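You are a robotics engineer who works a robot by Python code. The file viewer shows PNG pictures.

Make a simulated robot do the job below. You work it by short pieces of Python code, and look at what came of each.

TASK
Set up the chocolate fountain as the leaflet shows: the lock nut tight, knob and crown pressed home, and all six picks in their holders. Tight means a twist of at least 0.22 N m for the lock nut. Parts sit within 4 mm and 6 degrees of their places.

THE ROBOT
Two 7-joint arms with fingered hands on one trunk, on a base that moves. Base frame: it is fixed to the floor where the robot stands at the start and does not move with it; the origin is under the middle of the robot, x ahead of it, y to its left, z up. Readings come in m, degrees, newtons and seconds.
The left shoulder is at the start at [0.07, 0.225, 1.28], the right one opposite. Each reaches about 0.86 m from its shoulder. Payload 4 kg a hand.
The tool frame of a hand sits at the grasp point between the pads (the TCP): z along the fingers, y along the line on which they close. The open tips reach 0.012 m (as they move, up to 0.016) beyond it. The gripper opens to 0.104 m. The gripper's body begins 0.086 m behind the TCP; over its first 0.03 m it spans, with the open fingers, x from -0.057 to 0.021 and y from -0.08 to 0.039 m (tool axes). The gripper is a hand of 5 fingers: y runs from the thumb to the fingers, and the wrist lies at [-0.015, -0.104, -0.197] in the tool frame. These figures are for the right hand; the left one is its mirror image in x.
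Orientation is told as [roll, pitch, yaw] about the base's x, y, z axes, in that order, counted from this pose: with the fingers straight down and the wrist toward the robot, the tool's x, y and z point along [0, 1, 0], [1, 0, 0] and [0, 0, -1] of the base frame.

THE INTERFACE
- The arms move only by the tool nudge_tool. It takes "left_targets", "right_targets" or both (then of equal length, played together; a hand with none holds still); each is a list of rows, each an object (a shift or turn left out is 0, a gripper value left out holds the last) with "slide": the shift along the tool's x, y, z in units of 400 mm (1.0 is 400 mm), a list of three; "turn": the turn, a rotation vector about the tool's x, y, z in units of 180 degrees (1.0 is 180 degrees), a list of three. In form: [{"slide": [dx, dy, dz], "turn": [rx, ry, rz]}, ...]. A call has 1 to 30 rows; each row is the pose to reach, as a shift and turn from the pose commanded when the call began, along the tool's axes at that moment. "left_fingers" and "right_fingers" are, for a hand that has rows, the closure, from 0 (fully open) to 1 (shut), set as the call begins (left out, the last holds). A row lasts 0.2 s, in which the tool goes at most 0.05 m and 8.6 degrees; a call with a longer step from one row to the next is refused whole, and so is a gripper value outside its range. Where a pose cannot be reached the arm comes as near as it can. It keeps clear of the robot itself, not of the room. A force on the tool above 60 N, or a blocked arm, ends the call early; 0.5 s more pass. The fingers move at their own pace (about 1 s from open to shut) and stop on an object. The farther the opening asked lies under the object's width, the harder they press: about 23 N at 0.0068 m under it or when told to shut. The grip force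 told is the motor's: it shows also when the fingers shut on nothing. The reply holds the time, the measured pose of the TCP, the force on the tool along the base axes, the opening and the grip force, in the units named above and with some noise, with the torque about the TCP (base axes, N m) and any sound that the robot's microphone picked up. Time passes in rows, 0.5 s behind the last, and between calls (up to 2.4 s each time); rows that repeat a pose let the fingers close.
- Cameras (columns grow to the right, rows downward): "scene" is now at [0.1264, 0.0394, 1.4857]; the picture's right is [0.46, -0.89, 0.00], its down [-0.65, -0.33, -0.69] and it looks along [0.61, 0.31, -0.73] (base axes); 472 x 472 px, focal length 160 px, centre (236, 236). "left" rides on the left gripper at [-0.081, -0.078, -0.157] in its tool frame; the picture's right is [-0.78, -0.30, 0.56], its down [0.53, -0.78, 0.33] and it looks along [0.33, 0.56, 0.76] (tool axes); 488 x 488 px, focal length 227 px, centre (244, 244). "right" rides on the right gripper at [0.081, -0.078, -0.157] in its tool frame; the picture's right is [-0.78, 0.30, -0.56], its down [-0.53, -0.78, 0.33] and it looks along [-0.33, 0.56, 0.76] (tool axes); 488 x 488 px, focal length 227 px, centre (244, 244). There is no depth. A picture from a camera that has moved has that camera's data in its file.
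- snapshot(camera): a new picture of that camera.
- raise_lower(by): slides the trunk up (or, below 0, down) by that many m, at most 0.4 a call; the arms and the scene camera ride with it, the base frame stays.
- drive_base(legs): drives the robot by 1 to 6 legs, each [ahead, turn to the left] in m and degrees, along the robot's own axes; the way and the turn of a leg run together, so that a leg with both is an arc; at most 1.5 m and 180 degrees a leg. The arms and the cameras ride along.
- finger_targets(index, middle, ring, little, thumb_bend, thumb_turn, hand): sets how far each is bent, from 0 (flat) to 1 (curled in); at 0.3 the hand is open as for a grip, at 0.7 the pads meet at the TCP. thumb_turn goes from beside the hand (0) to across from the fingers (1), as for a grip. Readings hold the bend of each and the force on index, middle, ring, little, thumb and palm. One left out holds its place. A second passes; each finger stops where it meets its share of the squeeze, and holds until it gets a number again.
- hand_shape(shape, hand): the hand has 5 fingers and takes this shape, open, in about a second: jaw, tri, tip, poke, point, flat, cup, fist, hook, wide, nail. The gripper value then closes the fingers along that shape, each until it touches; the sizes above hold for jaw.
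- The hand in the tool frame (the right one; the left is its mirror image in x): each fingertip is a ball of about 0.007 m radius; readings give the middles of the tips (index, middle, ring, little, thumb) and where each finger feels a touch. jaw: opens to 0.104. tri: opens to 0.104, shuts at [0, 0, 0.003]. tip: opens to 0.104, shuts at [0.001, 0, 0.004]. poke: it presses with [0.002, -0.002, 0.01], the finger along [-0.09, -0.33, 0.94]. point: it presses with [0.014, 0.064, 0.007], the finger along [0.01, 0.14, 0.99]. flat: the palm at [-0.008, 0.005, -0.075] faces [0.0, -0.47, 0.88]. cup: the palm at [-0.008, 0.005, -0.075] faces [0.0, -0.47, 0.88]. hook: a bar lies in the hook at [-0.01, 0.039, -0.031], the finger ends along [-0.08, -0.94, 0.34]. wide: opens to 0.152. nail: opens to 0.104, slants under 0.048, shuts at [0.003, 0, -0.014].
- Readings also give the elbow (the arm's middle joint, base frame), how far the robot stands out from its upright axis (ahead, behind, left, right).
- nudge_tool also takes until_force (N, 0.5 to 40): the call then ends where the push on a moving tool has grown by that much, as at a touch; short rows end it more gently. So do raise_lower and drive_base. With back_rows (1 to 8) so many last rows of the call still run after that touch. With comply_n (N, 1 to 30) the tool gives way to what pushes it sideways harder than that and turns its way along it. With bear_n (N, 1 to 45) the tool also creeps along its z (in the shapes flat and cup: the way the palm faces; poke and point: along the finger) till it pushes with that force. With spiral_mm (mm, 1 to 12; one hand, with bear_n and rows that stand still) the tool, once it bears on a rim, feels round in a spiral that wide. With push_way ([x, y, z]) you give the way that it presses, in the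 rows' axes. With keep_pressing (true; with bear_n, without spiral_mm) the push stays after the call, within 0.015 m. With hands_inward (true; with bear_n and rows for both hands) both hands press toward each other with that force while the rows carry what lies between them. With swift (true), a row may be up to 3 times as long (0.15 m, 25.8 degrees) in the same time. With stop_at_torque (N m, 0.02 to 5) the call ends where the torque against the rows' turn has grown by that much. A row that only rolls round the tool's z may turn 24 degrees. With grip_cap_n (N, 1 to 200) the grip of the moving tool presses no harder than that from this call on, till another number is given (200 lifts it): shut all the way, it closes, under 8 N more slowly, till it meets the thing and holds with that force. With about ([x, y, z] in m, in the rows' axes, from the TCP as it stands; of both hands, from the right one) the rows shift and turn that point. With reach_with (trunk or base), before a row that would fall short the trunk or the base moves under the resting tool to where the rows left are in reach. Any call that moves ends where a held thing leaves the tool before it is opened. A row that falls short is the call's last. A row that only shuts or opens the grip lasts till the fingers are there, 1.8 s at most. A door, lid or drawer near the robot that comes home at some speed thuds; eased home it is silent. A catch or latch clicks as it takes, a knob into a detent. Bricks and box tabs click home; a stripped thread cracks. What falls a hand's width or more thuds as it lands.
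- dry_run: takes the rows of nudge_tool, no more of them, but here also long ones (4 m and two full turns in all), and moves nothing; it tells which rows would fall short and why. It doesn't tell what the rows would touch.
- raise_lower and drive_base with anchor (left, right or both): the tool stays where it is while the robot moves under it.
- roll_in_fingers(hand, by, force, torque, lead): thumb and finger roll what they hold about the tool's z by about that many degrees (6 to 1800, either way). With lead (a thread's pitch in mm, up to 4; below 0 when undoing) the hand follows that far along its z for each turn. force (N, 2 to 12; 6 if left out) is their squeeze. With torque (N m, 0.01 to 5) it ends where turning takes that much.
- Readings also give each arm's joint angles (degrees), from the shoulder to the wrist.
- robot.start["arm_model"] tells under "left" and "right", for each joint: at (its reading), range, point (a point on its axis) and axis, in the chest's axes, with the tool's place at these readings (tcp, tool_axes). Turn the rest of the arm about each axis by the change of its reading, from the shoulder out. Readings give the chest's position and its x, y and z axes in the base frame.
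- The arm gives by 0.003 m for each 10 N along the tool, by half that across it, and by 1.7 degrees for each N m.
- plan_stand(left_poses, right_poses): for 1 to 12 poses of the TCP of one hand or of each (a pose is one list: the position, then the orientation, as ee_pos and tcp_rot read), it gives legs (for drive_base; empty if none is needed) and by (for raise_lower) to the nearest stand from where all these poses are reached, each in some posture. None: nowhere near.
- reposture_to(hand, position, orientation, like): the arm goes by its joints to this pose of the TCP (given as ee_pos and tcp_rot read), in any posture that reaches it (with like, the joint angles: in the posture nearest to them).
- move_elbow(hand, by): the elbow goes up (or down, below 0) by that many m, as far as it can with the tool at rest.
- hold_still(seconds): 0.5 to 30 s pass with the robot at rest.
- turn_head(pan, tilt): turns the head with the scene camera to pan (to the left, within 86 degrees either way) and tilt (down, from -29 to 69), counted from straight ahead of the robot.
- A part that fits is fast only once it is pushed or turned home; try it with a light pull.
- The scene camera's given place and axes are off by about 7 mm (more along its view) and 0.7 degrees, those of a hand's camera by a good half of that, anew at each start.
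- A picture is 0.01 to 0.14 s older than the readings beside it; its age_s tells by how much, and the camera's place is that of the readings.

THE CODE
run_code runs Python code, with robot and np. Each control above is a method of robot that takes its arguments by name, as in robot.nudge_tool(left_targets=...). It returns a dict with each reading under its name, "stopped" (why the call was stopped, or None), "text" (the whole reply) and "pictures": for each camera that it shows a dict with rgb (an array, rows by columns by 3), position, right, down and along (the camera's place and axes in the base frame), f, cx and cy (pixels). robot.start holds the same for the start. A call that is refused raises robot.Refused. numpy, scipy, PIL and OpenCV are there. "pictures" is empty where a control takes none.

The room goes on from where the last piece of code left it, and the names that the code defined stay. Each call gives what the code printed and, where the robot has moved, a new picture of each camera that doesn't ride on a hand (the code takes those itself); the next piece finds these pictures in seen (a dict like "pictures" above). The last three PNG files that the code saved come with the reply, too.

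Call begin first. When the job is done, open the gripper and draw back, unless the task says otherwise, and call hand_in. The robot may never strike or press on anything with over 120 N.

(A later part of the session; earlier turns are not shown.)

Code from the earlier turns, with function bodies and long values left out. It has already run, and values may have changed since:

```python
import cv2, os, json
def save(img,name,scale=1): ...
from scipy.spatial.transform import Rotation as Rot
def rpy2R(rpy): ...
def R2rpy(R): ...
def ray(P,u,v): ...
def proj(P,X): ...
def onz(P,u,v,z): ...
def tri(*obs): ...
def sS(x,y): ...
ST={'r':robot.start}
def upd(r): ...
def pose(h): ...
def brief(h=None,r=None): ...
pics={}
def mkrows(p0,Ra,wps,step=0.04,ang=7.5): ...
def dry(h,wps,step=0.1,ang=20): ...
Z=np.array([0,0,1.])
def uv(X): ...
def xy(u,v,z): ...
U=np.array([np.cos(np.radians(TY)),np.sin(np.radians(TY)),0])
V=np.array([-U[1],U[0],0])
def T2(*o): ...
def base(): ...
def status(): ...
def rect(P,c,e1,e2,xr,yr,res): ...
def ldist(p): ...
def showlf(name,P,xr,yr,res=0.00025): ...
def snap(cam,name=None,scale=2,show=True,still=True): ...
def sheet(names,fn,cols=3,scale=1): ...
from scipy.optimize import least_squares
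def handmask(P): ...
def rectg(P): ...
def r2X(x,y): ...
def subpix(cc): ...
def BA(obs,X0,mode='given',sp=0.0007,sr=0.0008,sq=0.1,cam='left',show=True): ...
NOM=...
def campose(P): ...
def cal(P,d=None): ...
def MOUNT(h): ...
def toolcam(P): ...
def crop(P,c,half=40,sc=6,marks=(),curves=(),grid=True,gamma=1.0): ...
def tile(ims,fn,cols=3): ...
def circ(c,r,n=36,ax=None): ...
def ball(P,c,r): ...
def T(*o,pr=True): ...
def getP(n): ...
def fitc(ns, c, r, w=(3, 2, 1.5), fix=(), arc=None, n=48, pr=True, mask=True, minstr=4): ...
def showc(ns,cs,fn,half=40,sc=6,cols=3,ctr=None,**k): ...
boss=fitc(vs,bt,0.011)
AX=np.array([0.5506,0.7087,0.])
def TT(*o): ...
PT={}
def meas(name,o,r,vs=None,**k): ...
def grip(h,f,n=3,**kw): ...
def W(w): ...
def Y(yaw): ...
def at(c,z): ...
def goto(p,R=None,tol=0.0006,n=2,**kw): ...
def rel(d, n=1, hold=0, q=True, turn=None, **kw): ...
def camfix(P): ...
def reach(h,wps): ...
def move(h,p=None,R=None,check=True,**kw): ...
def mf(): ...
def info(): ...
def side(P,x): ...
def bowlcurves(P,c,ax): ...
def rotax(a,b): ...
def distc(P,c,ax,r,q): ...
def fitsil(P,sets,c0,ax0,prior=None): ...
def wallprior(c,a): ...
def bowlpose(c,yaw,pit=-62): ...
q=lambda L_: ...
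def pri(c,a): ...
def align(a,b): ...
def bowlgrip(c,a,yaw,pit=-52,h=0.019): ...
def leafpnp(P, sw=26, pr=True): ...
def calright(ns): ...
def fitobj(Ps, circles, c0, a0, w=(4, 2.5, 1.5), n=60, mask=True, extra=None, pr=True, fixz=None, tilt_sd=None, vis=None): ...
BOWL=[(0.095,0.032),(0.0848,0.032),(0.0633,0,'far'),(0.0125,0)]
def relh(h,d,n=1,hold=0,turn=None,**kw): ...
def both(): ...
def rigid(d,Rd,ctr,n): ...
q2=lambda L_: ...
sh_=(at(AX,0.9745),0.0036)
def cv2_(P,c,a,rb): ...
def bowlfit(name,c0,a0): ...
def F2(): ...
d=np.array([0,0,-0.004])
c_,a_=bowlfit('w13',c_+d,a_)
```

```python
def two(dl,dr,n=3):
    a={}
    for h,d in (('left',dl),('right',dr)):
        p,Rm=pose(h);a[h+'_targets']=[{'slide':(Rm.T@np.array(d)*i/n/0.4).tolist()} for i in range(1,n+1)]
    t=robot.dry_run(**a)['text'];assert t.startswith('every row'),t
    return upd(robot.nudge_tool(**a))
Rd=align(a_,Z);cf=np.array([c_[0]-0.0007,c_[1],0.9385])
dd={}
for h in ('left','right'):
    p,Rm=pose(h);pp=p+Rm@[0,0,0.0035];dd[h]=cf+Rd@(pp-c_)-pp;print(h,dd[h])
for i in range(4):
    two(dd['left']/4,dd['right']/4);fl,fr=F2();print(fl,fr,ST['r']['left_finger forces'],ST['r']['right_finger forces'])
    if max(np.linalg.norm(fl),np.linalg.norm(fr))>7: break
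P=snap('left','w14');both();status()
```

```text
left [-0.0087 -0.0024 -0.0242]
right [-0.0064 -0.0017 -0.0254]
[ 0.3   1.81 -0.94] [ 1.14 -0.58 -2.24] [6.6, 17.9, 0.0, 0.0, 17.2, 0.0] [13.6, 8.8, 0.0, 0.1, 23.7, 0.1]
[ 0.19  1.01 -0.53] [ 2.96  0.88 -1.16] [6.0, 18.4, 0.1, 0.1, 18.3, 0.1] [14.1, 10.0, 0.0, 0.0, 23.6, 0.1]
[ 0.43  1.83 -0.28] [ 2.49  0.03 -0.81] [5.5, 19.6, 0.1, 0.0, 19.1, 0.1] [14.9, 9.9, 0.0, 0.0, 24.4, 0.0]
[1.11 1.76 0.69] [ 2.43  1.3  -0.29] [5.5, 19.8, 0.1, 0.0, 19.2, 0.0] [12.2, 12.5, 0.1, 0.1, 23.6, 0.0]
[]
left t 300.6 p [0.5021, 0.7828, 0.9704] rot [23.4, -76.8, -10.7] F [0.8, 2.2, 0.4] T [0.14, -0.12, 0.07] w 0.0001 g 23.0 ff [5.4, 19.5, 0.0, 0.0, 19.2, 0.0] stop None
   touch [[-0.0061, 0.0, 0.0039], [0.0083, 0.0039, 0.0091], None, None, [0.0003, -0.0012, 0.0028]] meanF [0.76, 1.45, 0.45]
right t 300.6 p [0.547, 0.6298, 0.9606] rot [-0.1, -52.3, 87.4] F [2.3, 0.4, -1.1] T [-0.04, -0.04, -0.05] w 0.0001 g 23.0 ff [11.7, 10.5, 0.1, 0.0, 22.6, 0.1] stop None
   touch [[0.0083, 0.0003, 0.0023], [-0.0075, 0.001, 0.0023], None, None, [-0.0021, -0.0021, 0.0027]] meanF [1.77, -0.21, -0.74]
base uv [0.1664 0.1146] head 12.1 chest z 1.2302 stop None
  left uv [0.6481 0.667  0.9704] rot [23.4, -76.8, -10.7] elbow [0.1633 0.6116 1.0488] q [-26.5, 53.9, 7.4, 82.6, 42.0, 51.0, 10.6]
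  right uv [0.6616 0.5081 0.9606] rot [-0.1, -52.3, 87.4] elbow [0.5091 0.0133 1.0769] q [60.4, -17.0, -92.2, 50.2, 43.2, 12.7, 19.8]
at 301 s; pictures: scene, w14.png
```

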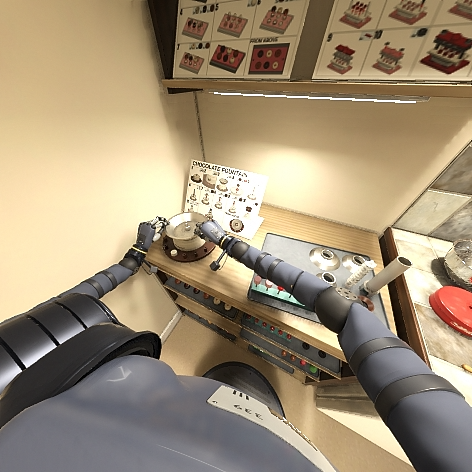

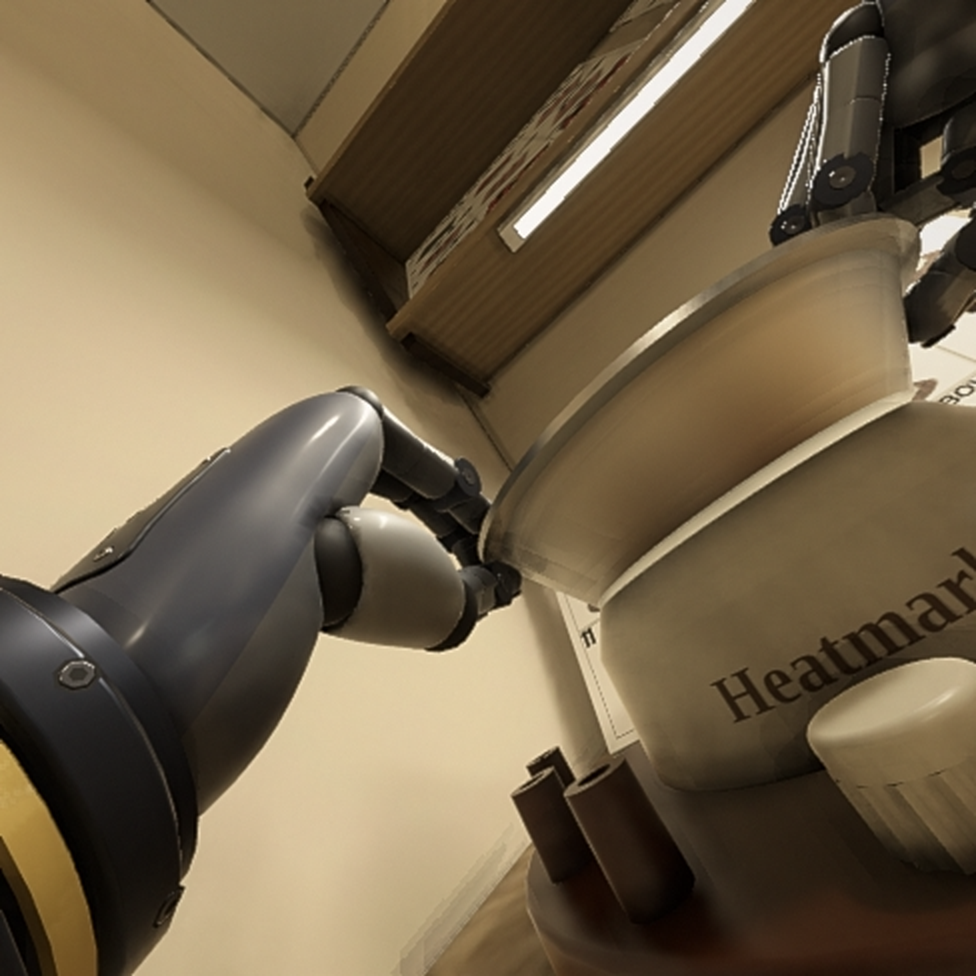

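```python
grip('left',W(0.018),3);both()
r=relh('left',xy(-0.05,0.008,0.003),6,until_force=4);info()
move('left',xy(0.56,0.66,1.04),rpy2R([0,-55,10]),q=True)
grip('right',W(0.026),3);both()
d=np.array([np.cos(np.radians(87.5)),np.sin(np.radians(87.5)),0])
r=relh('right',-0.04*(0.62*d-0.78*Z),8,until_force=3);both()
relh('right',-0.05*d+0.06*Z,3);status()
snap('left','w15')
```

```text
[]
left t 302.5 p [0.5021, 0.7824, 0.9705] rot [23.1, -76.1, -10.5] F [0.4, 0.4, -0.7] T [0.03, 0.0, 0.01] w 0.0174 g 0.1 ff [0.0, 0.1, 0.0, 0.0, 0.1, 0.1] stop None
   touch None meanF [0.17, 0.25, 0.07]
right t 302.5 p [0.5454, 0.6299, 0.9625] rot [-0.1, -52.3, 87.5] F [0.9, 0.6, -1.2] T [-0.05, -0.06, -0.1] w 0.0001 g 22.8 ff [12.5, 11.2, 0.0, 0.0, 23.0, 0.0] stop None
   touch [[0.0061, 0.0012, 0.0013], [-0.0062, 0.001, 0.0028], None, None, [-0.0006, -0.0011, 0.0043]] meanF [1.09, -0.08, -1.56]
[]
left t 305.0 p [0.4498, 0.7786, 0.9729] rot [23.1, -76.1, -10.5] F [0.3, -0.1, 0.2] T [-0.01, 0.0, 0.02] w 0.0174 g 0.0 ff [0.1, 0.1, 0.0, 0.1, 0.0, 0.0] stop None
   touch None meanF None
["right joints allow a turn about the tool's z of: [0.0, -10.0]"]
left t 308.8 p [0.4179, 0.7605, 1.0375] rot [0.2, -55.0, 9.5] F [0.1, 0.2, -0.4] T [-0.02, -0.01, -0.01] w 0.0174 g 0.0 ff [0.0, 0.0, 0.0, 0.0, 0.0, 0.1] stop None
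   touch None meanF [-0.1, 0.03, -0.04]
right t 308.8 p [0.5458, 0.6313, 0.9611] rot [-0.1, -52.3, 87.6] F [0.5, 0.4, 0.1] T [-0.01, 0.01, 0.02] w 0.0275 g 0.0 ff [0.1, 0.0, 0.1, 0.1, 0.0, 0.1] stop None
   touch None meanF [-0.05, 0.04, -0.59]
["right joints allow a turn about the tool's z of: [10.0, -40.0]"]
left t 310.9 p [0.4179, 0.7603, 1.0376] rot [0.2, -55.0, 9.5] F [0.0, 0.2, 0.1] T [0.01, 0.01, 0.0] w 0.0174 g 0.0 ff [0.0, 0.0, 0.0, 0.0, 0.0, 0.0] stop None
   touch None meanF None
right t 310.9 p [0.545, 0.6059, 0.99] rot [-0.1, -52.3, 87.5] F [-0.2, -0.1, 0.6] T [0.01, 0.0, 0.0] w 0.0275 g 0.0 ff [0.1, 0.1, 0.0, 0.1, 0.1, 0.0] stop None
   touch None meanF None
base uv [0.1665 0.1146] head 12.0 chest z 1.2267 stop None
  left uv [0.5612 0.662  1.0374] rot [0.2, -55.0, 9.5] elbow [0.0495 0.6017 1.135 ] q [-67.5, 49.3, 53.1, 112.0, 22.5, 19.9, 45.0]
  right uv [0.6434 0.4341 1.0499] rot [-0.1, -52.2, 87.5] elbow [ 0.5258 -0.0796  1.0568] q [58.5, -0.6, -76.7, 83.1, 41.0, -9.0, 15.5]
at 313 s; pictures: scene, w15.png
```

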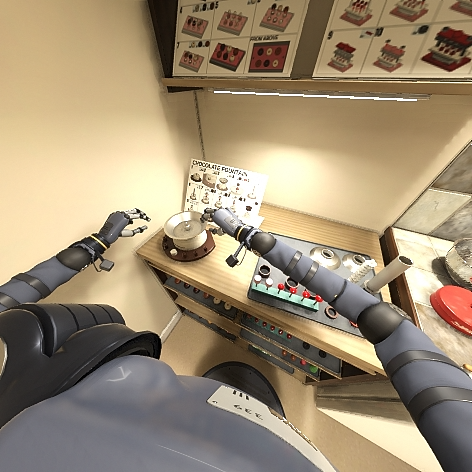

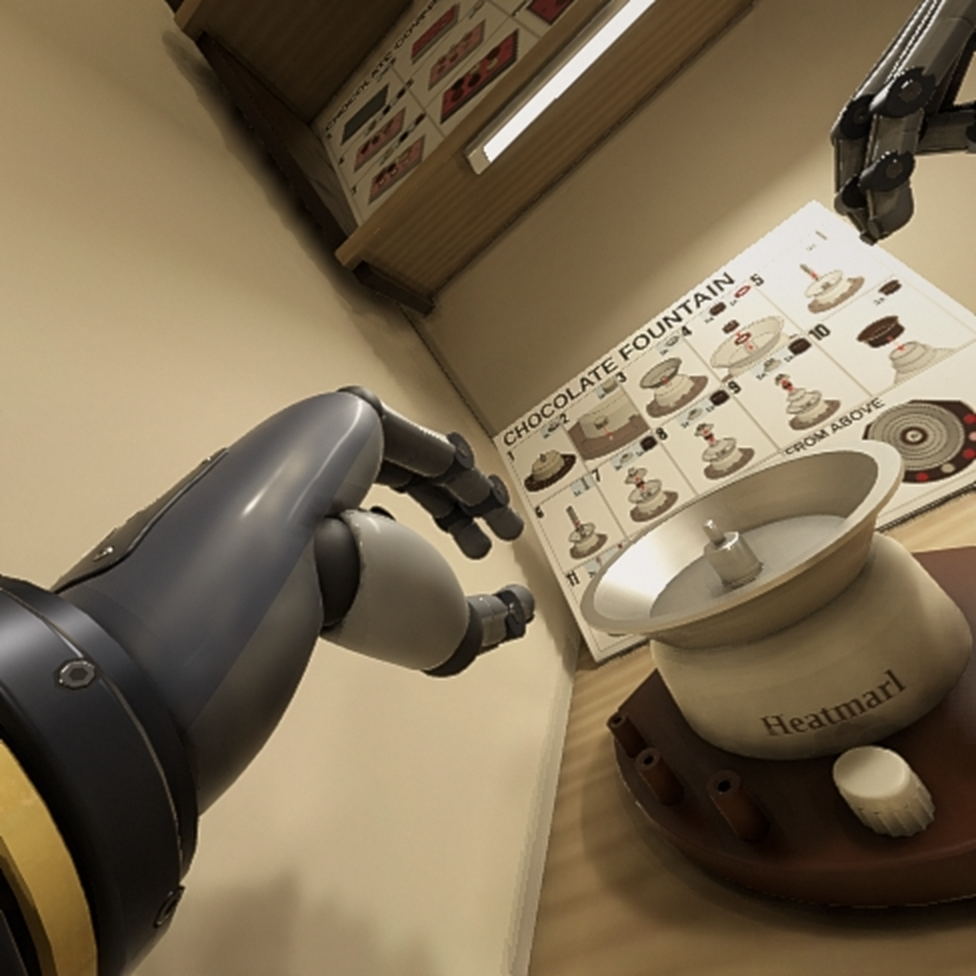

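```python
upd(robot.raise_lower(by=0.07))
for w in [(xy(0.62,0.30,1.16),rpy2R([0,-15,65])),(xy(0.69,0.02,1.22),Y(35)),(xy(0.63,-0.25,1.22),Y(10)),(xy(0.45,-0.33,1.22),Y(0))]:
    move('right',*w,q=True)
status()
for w in [(xy(0.60,0.64,1.08),rpy2R([0,-25,25])),(xy(0.64,0.63,1.05),Y(30))]:
    move('left',*w,q=True);status()
snap('left','w16')
cB,aB=fitobj(['w16','w15'],BOWL[:3],at(AX,0.9385),Z)
```

```text
base uv [0.1664 0.1146] head 12.0 chest z 1.2993 stop None
  left uv [0.5616 0.6617 1.1081] rot [0.2, -55.0, 9.4] elbow [0.0489 0.597  1.2072] q [-66.2, 48.8, 52.4, 111.8, 19.8, 19.8, 47.0]
  right uv [ 0.45   -0.3336  1.2227] rot [-0.3, -0.2, -0.1] elbow [ 0.0366 -0.3518  1.3858] q [69.6, 136.2, -52.4, 137.5, 103.0, -59.2, 22.8]
base uv [0.1665 0.1146] head 12.1 chest z 1.2989 stop None
  left uv [0.5989 0.6406 1.08  ] rot [-0.3, -24.9, 25.2] elbow [0.2544 0.4715 0.9929] q [2.1, 20.1, 49.9, 123.0, -139.6, 80.3, 163.1]
  right uv [ 0.4498 -0.3337  1.2227] rot [-0.3, -0.2, -0.1] elbow [ 0.0366 -0.3518  1.3858] q [69.6, 136.2, -52.3, 137.5, 103.1, -59.3, 22.7]
base uv [0.1665 0.1146] head 12.1 chest z 1.2984 stop None
  left uv [0.6398 0.6312 1.0492] rot [0.3, 0.0, 30.2] elbow [0.3444 0.4999 1.0277] q [19.1, 26.1, 32.7, 108.8, -158.6, 101.5, 172.7]
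  right uv [ 0.4513 -0.3332  1.2234] rot [-0.3, -0.2, -0.1] elbow [ 0.0366 -0.3518  1.3858] q [69.5, 136.1, -52.3, 137.4, 103.1, -59.3, 22.7]
c [0.5498 0.7097 0.9379] a [-0.007   0.0053  1.    ] n 232 med 0.25
at 328 s; pictures: scene, w16.png
```

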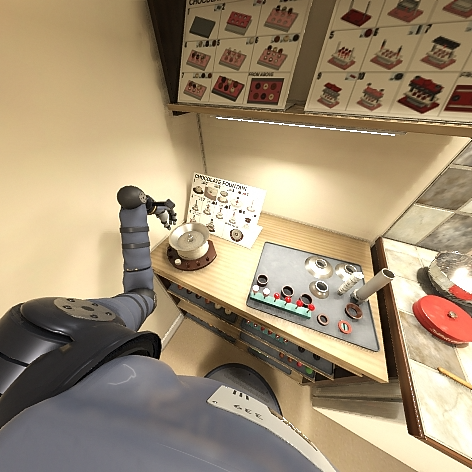

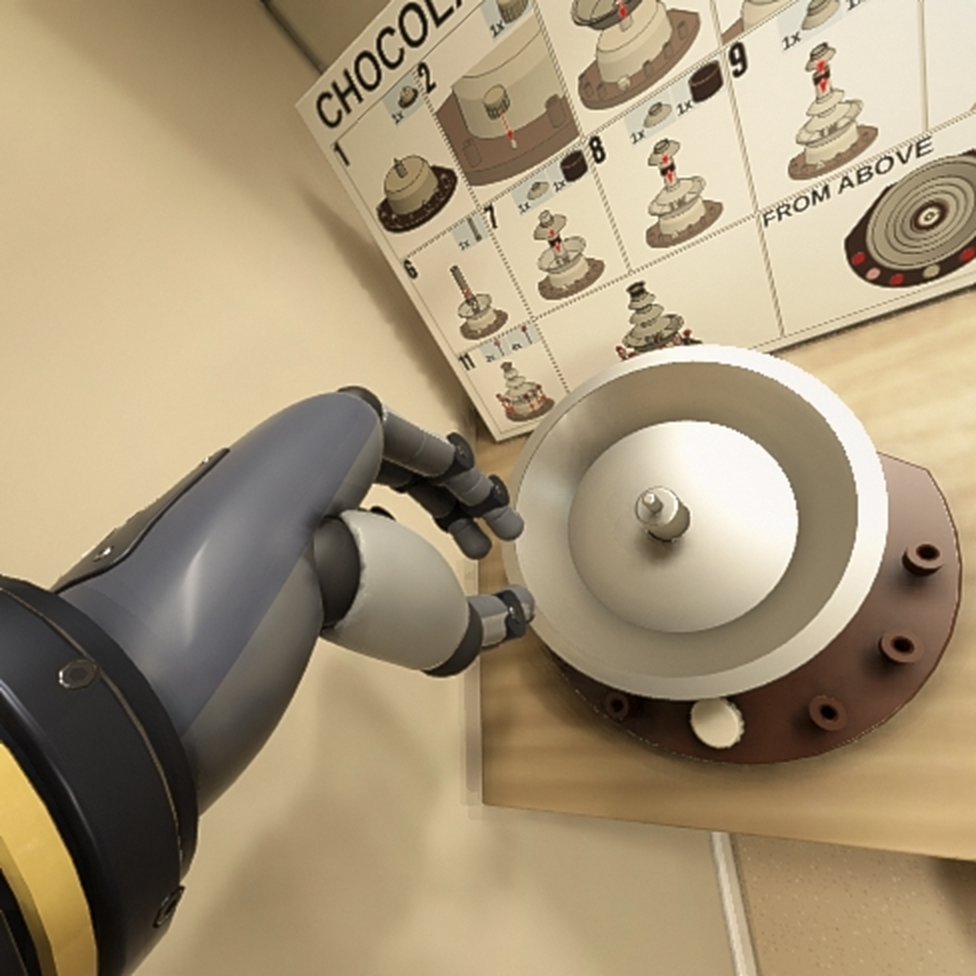

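```python
AM=robot.start['arm_model']
def chest():
    r=ST['r'];return np.array(r['chest position']),np.array(r['chest axes']).T
def FK(h,q,ch=None):
    m=AM[h];Rm=np.eye(3);t=np.zeros(3);pts=[]
    for i in range(7):
        a=np.array(m['axis'][i]);p=np.array(m['point'][i]);pts.append(Rm@p+t)
        Ri=Rot.from_rotvec(a/np.linalg.norm(a)*np.radians(q[i]-m['at'][i])).as_matrix()
        t=t+Rm@(p-Ri@p);Rm=Rm@Ri
    cp,cR=ch or chest()
    return cp+cR@(Rm@np.array(m['tcp'])+t),cR@Rm@np.array(m['tool_axes']).T,cp+np.array(pts)@cR.T
p,Rm,pts=FK('left',ST['r']['left_joint angles']);print(p,pose('left')[0],R2rpy(Rm),pts[3],ST['r']['left_elbow'])
def IK(h,p,Rm,q0,ch=None,wq=0.002):
    rg=np.array(AM[h]['range']);q0=np.clip(np.array(q0,float),rg[:,0]+1,rg[:,1]-1)
    def f(q):
        a,B,_=FK(h,q,ch);return np.r_[(a-p)*1000,np.degrees(Rot.from_matrix(B.T@Rm).as_rotvec())*3,(q-q0)*wq]
    s=least_squares(f,q0,bounds=(rg[:,0],rg[:,1]));return s.x,np.linalg.norm(s.fun[:6])
for q0 in ([62,77,-70,128,45,-75,73],[-38,111,26,112,50,-45,75],[20,90,-20,120,70,-70,60]):
    q,e=IK('left',xy(0.64,0.40,1.15),Y(15),q0);print(q.round(),e,uv(FK('left',q)[2][3]))
print(reach('left',[(xy(0.64,0.6,1.12),Y(20)),(xy(0.64,0.40,1.15),Y(15))]))
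```

```text
[0.5007 0.745  1.0499] [0.5009 0.7461 1.0497] [ 0.0934 -0.0903 30.2027] [0.239  0.557  1.0284] [0.2407, 0.5556, 1.0267]
[ 75.  71. -62. 129.  63. -84.  58.] 6.0155772678624604e-05 [0.3532 0.65   1.2752]
[-30. 119.  31. 129.  71. -55.  71.] 5.182972943583871e-05 [0.3323 0.6272 1.4347]
[ 51.  62. -33. 129.  57. -96.  52.] 0.0001535359879493852 [0.3683 0.631  1.2083]
(False, 'left hand would fall short: row 3, 4, 5, 6 (row 3: joint 6, 7 at its end (1 is at the shoulder); short by 0.026 m and 1.0 degrees; another posture of the arm reaches the last pose; with reach_with the robot looks for a place from which the rows are in reach)')
at 328 s; pictures: scene
```

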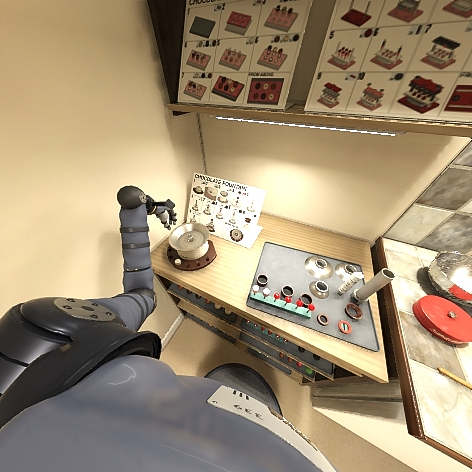

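```python
wp=[(xy(0.62,0.6,1.12),rpy2R([0,-25,20])),(xy(0.64,0.36,1.15),rpy2R([0,-50,10]))]
print(reach('left',wp))
for w in wp: move('left',*w,q=True)
status()
qa=np.array(ST['r']['left_joint angles'])
tp_=xy(0.66,0.33,1.15);tR_=rpy2R([0,-30,5])
qb,e=IK('left',tp_,tR_,[51,62,-50,125,45,-70,60]);print(qb.round(),e)
for s_ in np.linspace(0,1,9):
    p,Rm,pts=FK('left',qa+(qb-qa)*s_);print(uv(p),uv(pts[3]),uv(p+Rm@NOM['left'][0]))
```

```text
(False, 'left hand would fall short: row 7, 8 (row 7: joint 4 at its end (1 is at the shoulder); short by 0.049 m and 5.0 degrees; the last pose is in reach with the trunk moved by 0.05 m; with reach_with the robot looks for a place from which the rows are in reach)')
Traceback (most recent call last):
  File "code68", line 4, in <module>
    for w in wp: move('left',*w,q=True)
                 ~~~~^^^^^^^^^^^^^^^^^^
  File "code33", line 12, in move
    if not ok: raise RuntimeError(t)
               ^^^^^^^^^^^^^^^^^^^^^
RuntimeError: left hand would fall short: row 4, 5 (row 4: joint 4 at its end (1 is at the shoulder); short by 0.048 m and 5.0 degrees; the last pose is in reach with the trunk moved by 0.05 m; with reach_with the robot looks for a place from which the rows are in reach)
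at 329 s; pictures: scene
```

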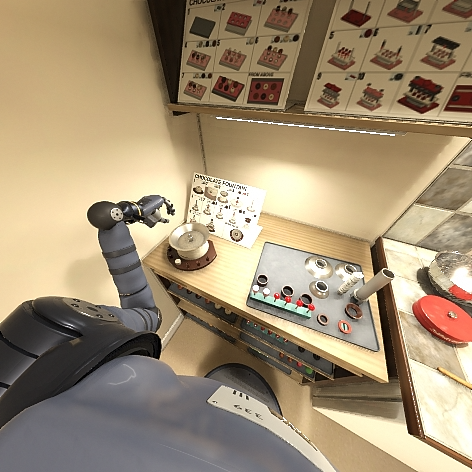

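```python
w=(xy(0.74,0.36,1.15),rpy2R([0,-50,10]));print(reach('left',[w]))
move('left',*w,q=True);status()
qa=np.array(ST['r']['left_joint angles'])
tp_=xy(0.72,0.30,1.15);tR_=rpy2R([0,-35,5])
qb,e=IK('left',tp_,tR_,[51,62,-50,125,45,-70,60]);print(qb.round(),e)
for s_ in np.linspace(0,1,9):
    p,Rm,pts=FK('left',qa+(qb-qa)*s_);print(uv(p),uv(pts[3]),uv(p+Rm@NOM['left'][0]))
```

```text
(False, "left hand would fall short: row 5 (row 5: the arm would meet the robot's body; short by 0.006 m and 1.0 degrees; another posture of the arm reaches the last pose; with reach_with the robot looks for a place from which the rows are in reach)")
Traceback (most recent call last):
  File "code69", line 3, in <module>
    move('left',*w,q=True);status()
    ~~~~^^^^^^^^^^^^^^^^^^
  File "code33", line 12, in move
    if not ok: raise RuntimeError(t)
               ^^^^^^^^^^^^^^^^^^^^^
RuntimeError: left hand would fall short: row 5 (row 5: the arm would meet the robot's body; short by 0.006 m and 1.0 degrees; another posture of the arm reaches the last pose; with reach_with the robot looks for a place from which the rows are in reach)
at 329 s; pictures: scene
```

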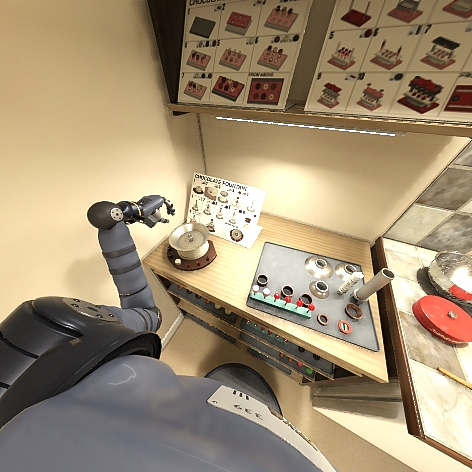

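```python
w=(xy(0.72,0.43,1.15),rpy2R([0,-50,10]));print(reach('left',[w]))
move('left',*w,q=True);status()
r=upd(robot.move_elbow(hand='left',by=0.15));status()
qa=np.array(ST['r']['left_joint angles'])
tp_=xy(0.72,0.36,1.15);tR_=rpy2R([0,-35,5])
qb,e=IK('left',tp_,tR_,[51,62,-50,125,45,-70,60]);print(qb.round(),e)
for s_ in np.linspace(0,1,9):
    p,Rm,pts=FK('left',qa+(qb-qa)*s_);print(uv(p),uv(pts[3]),uv(p+Rm@NOM['left'][0]))
```

```text
(True, 'every row is in reach')
base uv [0.1665 0.1146] head 12.1 chest z 1.2988 stop None
  left uv [0.7164 0.4289 1.1506] rot [-0.5, -49.8, 10.4] elbow [0.3063 0.3464 0.9758] q [9.8, -0.7, 23.4, 131.2, -150.6, 59.1, 157.7]
  right uv [ 0.45   -0.3326  1.2229] rot [-0.3, -0.2, -0.1] elbow [ 0.0385 -0.3526  1.3896] q [69.5, 136.1, -52.1, 137.3, 103.2, -59.4, 22.7]
base uv [0.1665 0.1146] head 12.0 chest z 1.2978 stop None
  left uv [0.7171 0.4279 1.1515] rot [-0.5, -49.8, 10.4] elbow [0.332  0.3022 0.9839] q [13.6, -8.9, 28.7, 131.0, -149.5, 63.7, 148.1]
  right uv [ 0.4511 -0.3347  1.2224] rot [-0.2, -0.2, -0.1] elbow [ 0.0351 -0.3486  1.3907] q [69.5, 136.1, -52.3, 137.5, 103.0, -59.2, 22.7]
[ 43.  67. -47. 132.  16. -56.  65.] 0.00011340385247558407
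[0.7171 0.4289 1.1501] [0.3302 0.3017 0.9838] [0.5448 0.3528 1.1926]
[0.724  0.363  1.2823] [0.3516 0.3537 0.9886] [0.5399 0.33   1.2344]
[0.6886 0.3014 1.3748] [0.3694 0.4052 1.0024] [0.5285 0.3073 1.2671]
[0.6501 0.2633 1.4272] [0.3821 0.4549 1.0241] [0.5142 0.2879 1.2921]
[0.6387 0.2473 1.4463] [0.3886 0.502  1.0526] [0.5043 0.274  1.3103]
[0.6629 0.2443 1.4305] [0.388  0.5451 1.0865] [0.5065 0.2654 1.3192]
[0.7066 0.2548 1.3714] [0.3795 0.5834 1.1243] [0.5229 0.2626 1.3124]
[0.7373 0.2909 1.2701] [0.3629 0.6159 1.1642] [0.5456 0.2707 1.2831]
[0.72 0.36 1.15] [0.3384 0.6417 1.2045] [0.5579 0.2969 1.2339]
at 332 s; pictures: scene
```

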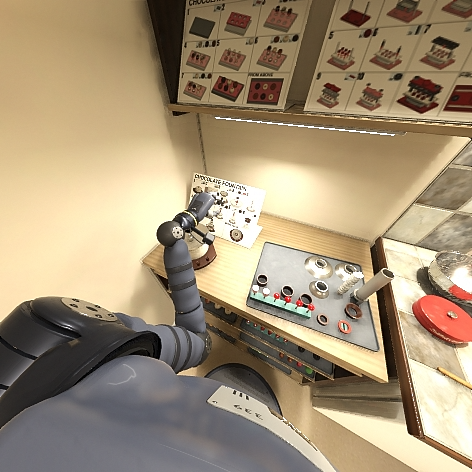

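```python
try:
    r=upd(robot.reposture_to(hand='left',position=tp_.tolist(),orientation=[0,-35,5],like=qb.tolist()));info()
except robot.Refused as ex: print(ex)
status()
```

```text
[]
left t 336.2 p [0.634, 0.4969, 1.1493] rot [-0.2, -35.0, 4.9] F [1.0, 0.0, -0.9] T [0.02, 0.0, -0.02] w 0.0169 g 0.0 ff [0.0, 0.0, 0.0, 0.1, 0.1, 0.1] stop None
   touch None meanF None
base uv [0.1665 0.1146] head 12.0 chest z 1.2972 stop None
  left uv [0.7203 0.3605 1.1493] rot [-0.2, -35.0, 4.9] elbow [0.3364 0.6413 1.1969] q [41.0, 66.3, -44.5, 131.9, 16.3, -56.7, 63.2]
  right uv [ 0.4503 -0.3322  1.2221] rot [-0.3, -0.2, -0.1] elbow [ 0.0353 -0.3522  1.3868] q [69.5, 136.1, -52.2, 137.4, 103.2, -59.4, 22.7]
at 336 s; pictures: scene
```

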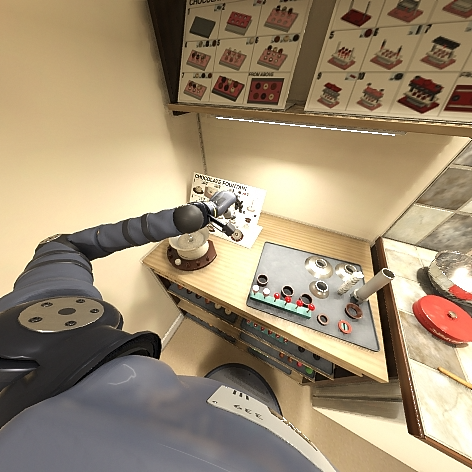

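```python
def head_to(hd):
    d=hd-base()[2]
    if abs(d)>1: upd(robot.drive_base(legs=[[0,float(d)]]))
    if ST['r']['stopped']: print('!!',ST['r']['stopped'])
move('left',xy(0.66,0.28,1.08),Y(5),q=True)
head_to(-9);status()
sl=PT['seal'][0]
print(reach('left',[(xy(0.60,-0.03,1.04),Y(-30)),(at(sl,0.93),Y(-50)),(at(sl,0.879),Y(-50))]))
move('left',xy(0.60,-0.03,1.04),Y(-30),f=W(0.054),q=True)
move('left',at(sl,0.945),Y(-50),q=True);status()
P=snap('left','g0')
def top(P,c,half=0.04,res=0.0002):
    P=getP(P);im=rect(P,np.array(c),-V,U,(-half,half),(-half,half),res).copy();n=im.shape[0]
    for i in np.arange(-half,half,0.01):
        k=int(round((i+half)/res));cv2.line(im,(k,0),(k,6),(0,255,0),1);cv2.line(im,(0,k),(6,k),(0,255,0),1)
    cv2.drawMarker(im,(n//2,n//2),(0,0,255),cv2.MARKER_CROSS,12,1);return im
tile([top(n,at(sl,0.874)) for n in ('c3','c4','k5','g0')],'t1.png',4)
save(crop(cal('w2'),(478,100),25,12),'t2.png')
```

```text
base uv [0.1715 0.1167] head -8.6 chest z 1.2972 stop None
  left uv [0.6869 0.0915 1.0779] rot [0.1, 0.0, -15.9] elbow [0.5813 0.4425 1.1636] q [54.5, 45.2, -53.0, 126.0, 42.8, -92.4, 55.6]
  right uv [ 0.2706 -0.4035  1.2247] rot [-0.4, -0.3, -21.4] elbow [-0.1242 -0.2699  1.3906] q [69.3, 136.3, -52.0, 137.6, 102.9, -59.4, 23.4]
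(True, 'every row is in reach')
base uv [0.1715 0.1167] head -8.6 chest z 1.2977 stop None
  left uv [ 0.6105 -0.1193  0.9444] rot [-0.3, -0.3, -50.3] elbow [0.5782 0.2888 1.1054] q [51.6, 17.1, -72.5, 99.3, 34.4, -67.3, 34.4]
  right uv [ 0.2708 -0.403   1.2239] rot [-0.4, -0.3, -21.4] elbow [-0.1227 -0.2704  1.3909] q [69.3, 136.3, -52.1, 137.7, 102.8, -59.3, 23.4]
at 343 s; pictures: scene, g0.png, t1.png, t2.png
```

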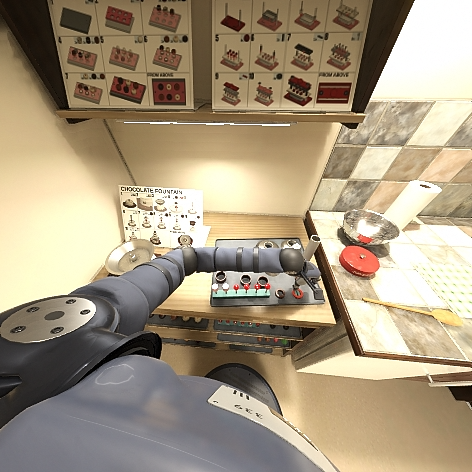

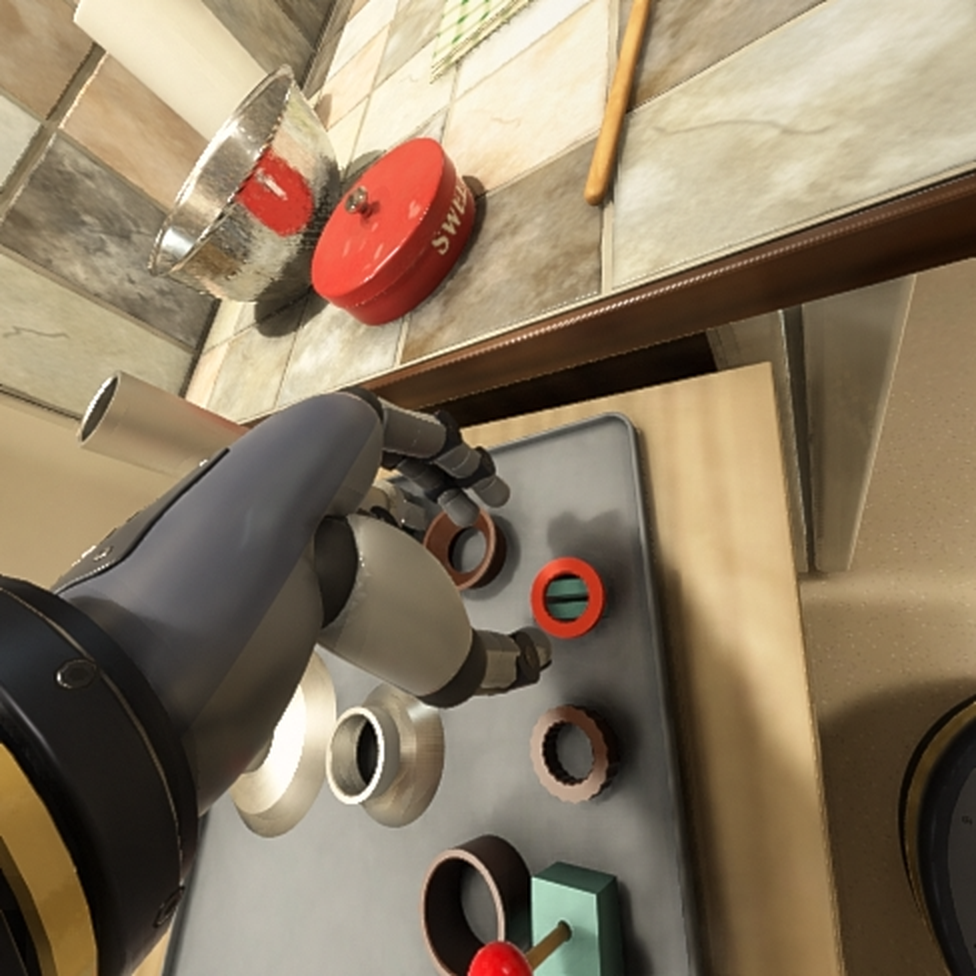

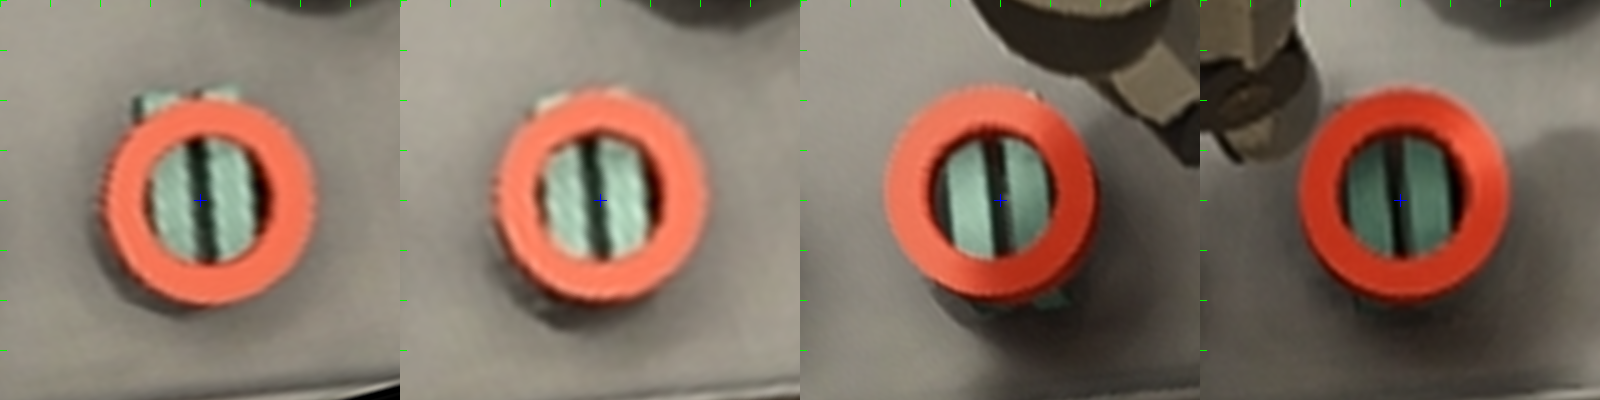

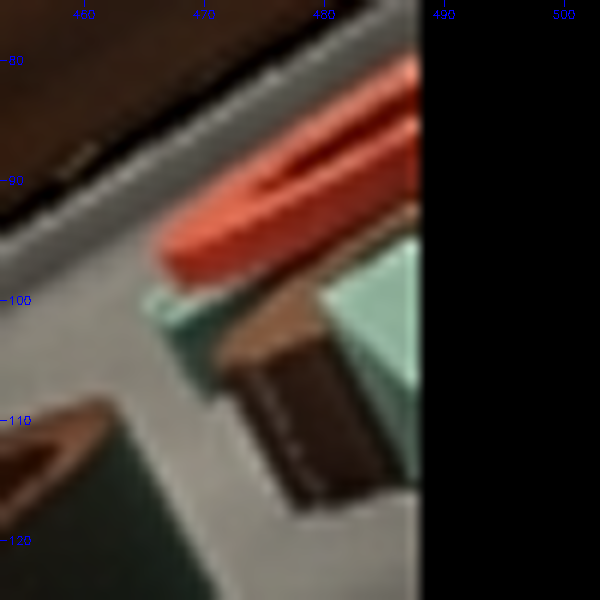

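```python
SEAL=[(0.0205,0),(0.0126,0)]
c,a=fitobj(['g0','k3','k4','k5','c5'],SEAL,sl,Z,w=(2.5,1.5),mask=False,tilt_sd=0.3);sl=c
goto(at(sl,0.90),Y(-50));P=snap('left','g1',show=False)
c1,_=fitobj(['g1'],SEAL,sl,Z,w=(2.5,1.5),mask=False,tilt_sd=0.1,fixz=(sl[2],1e-5))
tgt=at((c1+sl)/2,0.8793)-0.0005*Y(-50)[:,1]
r=move('left',tgt,Y(-50),step=0.005,until_force=2,q=True);info()
goto(tgt,Y(-50),tol=0.0009,n=1)
snap('left','g2',show=False);Pt=toolcam(pics['g2']);P=cal('g2')
c0_=MOUNT('left')[0]+MOUNT('left')[1]@np.stack([P['right'],P['down'],P['along']])@(sl-P['position']);print('pre-grasp in tool',c0_)
grip('left',1.0,8,grip_cap_n=6);info()
rel([0,0,0.03],6);snap('left','g3');info()
Pt=toolcam(pics['g3'])
cs,as_=fitobj([Pt],SEAL,c0_,[0,0,-1],w=(3,2,1.5),mask=False,fixz=(c0_[2],0.0005))
save(crop(Pt,proj(Pt,cs),40,10,curves=[proj(Pt,circ(cs,r,40,as_)) for r,h in SEAL]),'t1.png')
```

```text
c [0.6225 0.0077 0.8783] a [0.0019 0.0056 1.    ] n 557 med 0.24
c [0.6222 0.0081 0.8783] a [ 0.0006 -0.0001  1.    ] n 123 med 0.23
[]
left t 346.0 p [0.6232, 0.0089, 0.8796] rot [0.4, -0.1, -49.8] F [1.1, -0.2, -0.4] T [0.0, 0.01, -0.02] w 0.0515 g 0.1 ff [0.0, 0.0, 0.0, 0.0, 0.1, 0.0] stop None
   touch None meanF None
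pre-grasp in tool [0.0019 0.002  0.0007]
[]
left t 349.9 p [0.6192, 0.0077, 0.8788] rot [-0.2, 0.2, -49.9] F [-0.4, -0.1, 0.1] T [0.02, 0.0, 0.01] w 0.0347 g 3.7 ff [1.7, 2.7, 0.0, 0.1, 4.3, 0.1] stop None
   touch [[-0.0068, 0.0178, 0.0042], [0.0076, 0.0191, 0.0034], None, None, [0.0001, -0.0195, 0.0027]] meanF [-0.11, -0.06, -0.06]
[]
left t 352.0 p [0.6206, 0.0079, 0.9083] rot [-0.2, 0.2, -49.9] F [-0.6, 0.1, 0.4] T [0.02, 0.02, 0.01] w 0.0334 g 4.2 ff [1.7, 2.9, 0.1, 0.0, 4.4, 0.0] stop None
   touch [[-0.0058, 0.0177, 0.0039], [0.0082, 0.019, 0.0045], None, None, [0.0005, -0.0199, 0.0033]] meanF [-0.78, -0.14, 0.24]
c [0.0026 0.0003 0.0015] a [-0.0561 -0.0103 -0.9984] n 98 med 0.31
at 352 s; pictures: scene, g3.png, t1.png
```

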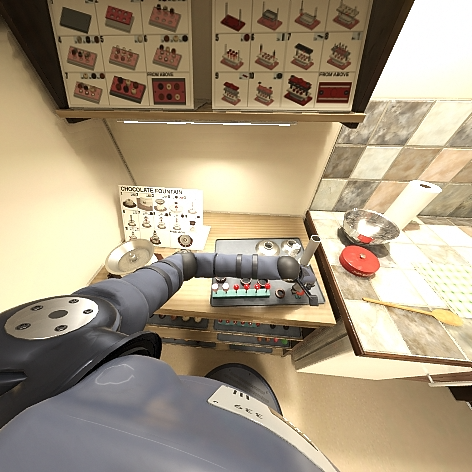

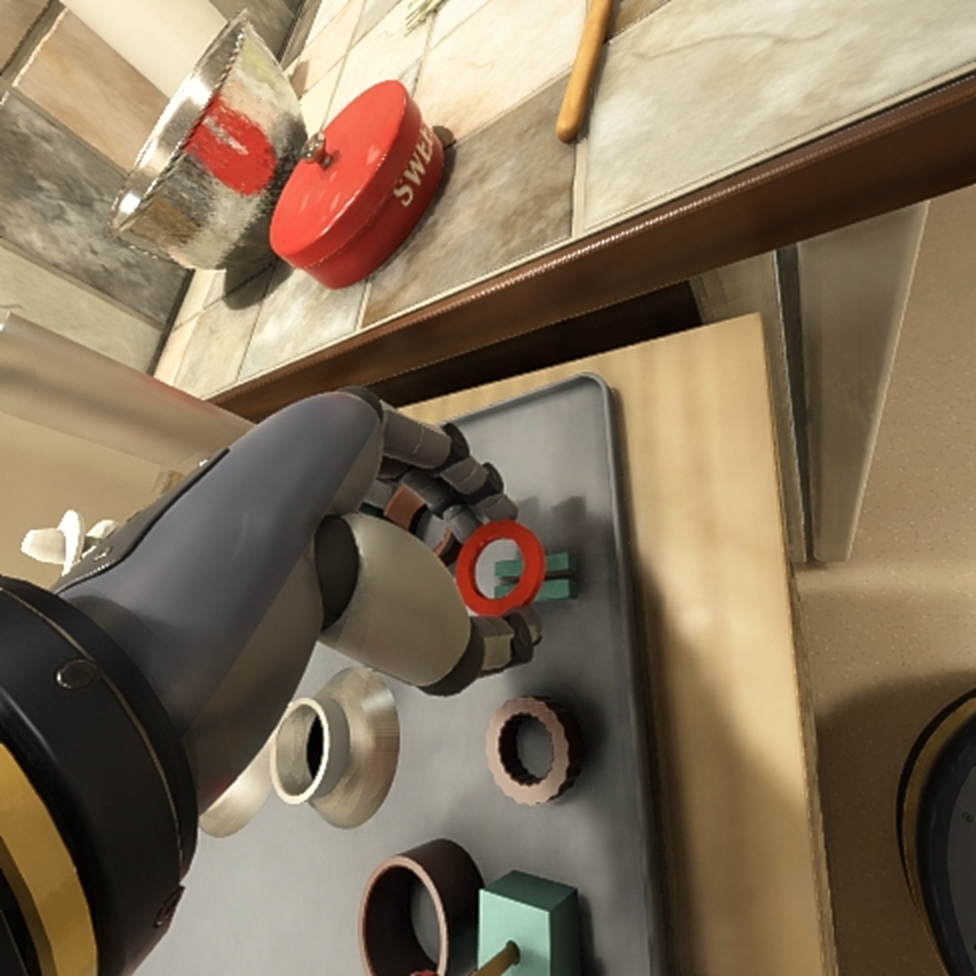

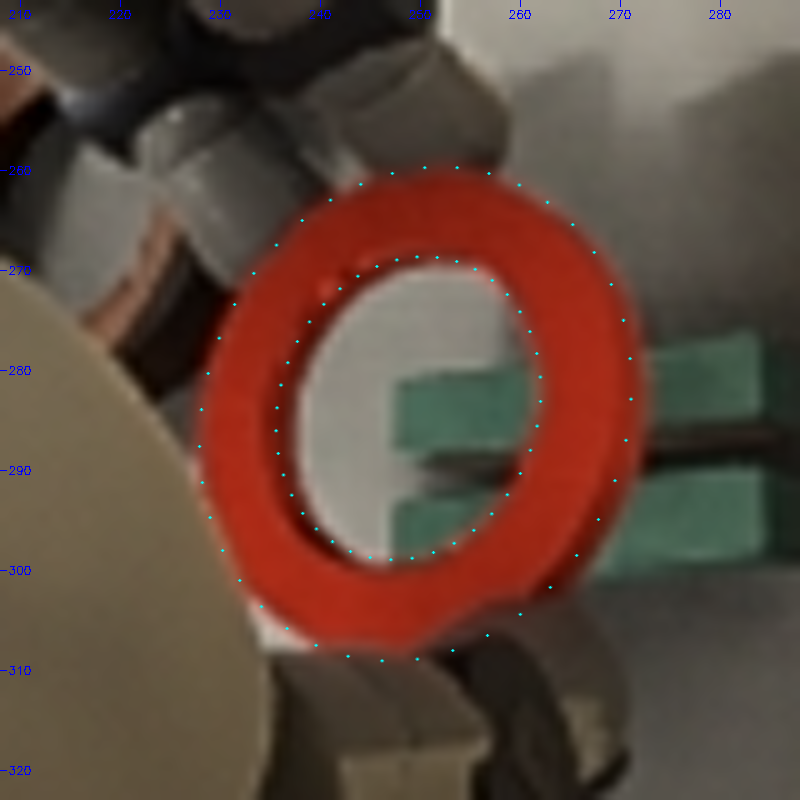

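```python
def to_fountain(z=1.06,yaw=20,hd=12):
    move('left',xy(0.68,0.10,z),Y(-5),q=True,step=0.03)
    head_to(hd)
    move('left',at(AX,z),Y(yaw),q=True,step=0.03)
def intool(P,X):
    P=getP(P);m=MOUNT('left');return m[0]+m[1]@np.stack([P['right'],P['down'],P['along']])@(np.array(X)-P['position'])
def fromtool(P,X):
    P=getP(P);m=MOUNT('left');return P['position']+np.stack([P['right'],P['down'],P['along']],1)@m[1].T@(np.array(X)-m[0])
move('left',xy(0.60,-0.06,1.04),Y(-40),q=True,step=0.03)
to_fountain(1.05,20);status();info()
snap('left','g4',show=False)
goto(at(AX,0.998)-Y(20)@[0.0022,0.0003,0],Y(20));snap('left','g5')
for n in ('g4','g5'):
    c,a=fitobj([n],BOWL[:3],cB,Z,w=(3,2,1.5),tilt_sd=0.1,fixz=(0.938,1e-4))
    fitc([n],at(AX,0.9619),0.0105,fix=(2,3),mask=False,w=(2,1.5));fitc([n],at(AX,0.9383),0.012,fix=(2,3),arc='near',mask=False,w=(2,1.5))
Pt=toolcam(pics['g5']);cs,as_=fitobj([Pt],SEAL,cs,[0,0,-1],w=(3,2,1.5),mask=False,fixz=(0.0012,0.0003))
print(fromtool('g5',cs)-AX)
P=cal('g5');save(crop(P,(262,285),40,10,curves=[proj(P,circ(*boss)),proj(P,circ(*sh_)),proj(P,circ(at(AX,0.938),0.012))]),'t1.png')
```

```text
base uv [0.1705 0.1179] head 11.2 chest z 1.2967 stop None
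  left uv [0.6815 0.5869 1.0481] rot [0.0, -0.2, 20.2] elbow [0.2766 0.667  1.2757] q [34.6, 85.2, -40.7, 105.7, 64.1, -53.3, 35.3]
  right uv [ 0.4416 -0.3373  1.224 ] rot [-0.3, -0.1, -1.6] elbow [ 0.0266 -0.3466  1.3883] q [69.3, 136.3, -51.9, 137.6, 102.9, -59.4, 23.4]
[]
left t 360.2 p [0.5508, 0.711, 1.0481] rot [0.0, -0.2, 20.2] F [0.7, 0.4, 0.1] T [0.06, 0.0, 0.03] w 0.0331 g 4.8 ff [1.2, 3.5, 0.0, 0.0, 4.4, 0.0] stop None
   touch [[-0.0071, 0.017, 0.0037], [0.0086, 0.0189, 0.0039], None, None, [0.0011, -0.0201, 0.0036]] meanF None
c [0.5505 0.7091 0.9378] a [-0.0006  0.0012  1.    ] n 102 med 0.24
c [0.5499 0.7085 0.9619] uv [0.6801 0.5847] r 0.0105 n 43 med 0.53
c [0.5509 0.7083 0.9383] uv [0.6811 0.5842] r 0.0120 n 25 med 0.21
c [0.5509 0.7094 0.9379] a [-0.0014  0.0007  1.    ] n 90 med 0.22
c [0.5504 0.7091 0.9619] uv [0.6807 0.5851] r 0.0105 n 29 med 0.48
c [0.5513 0.7086 0.9383] uv [0.6815 0.5844] r 0.0120 n 26 med 0.20
c [ 0.0034 -0.0001  0.0013] a [-0.0409  0.0101 -0.9991] n 99 med 0.26
[-0.0019  0.0006  0.9982]
at 364 s; pictures: scene, g5.png, t1.png
```

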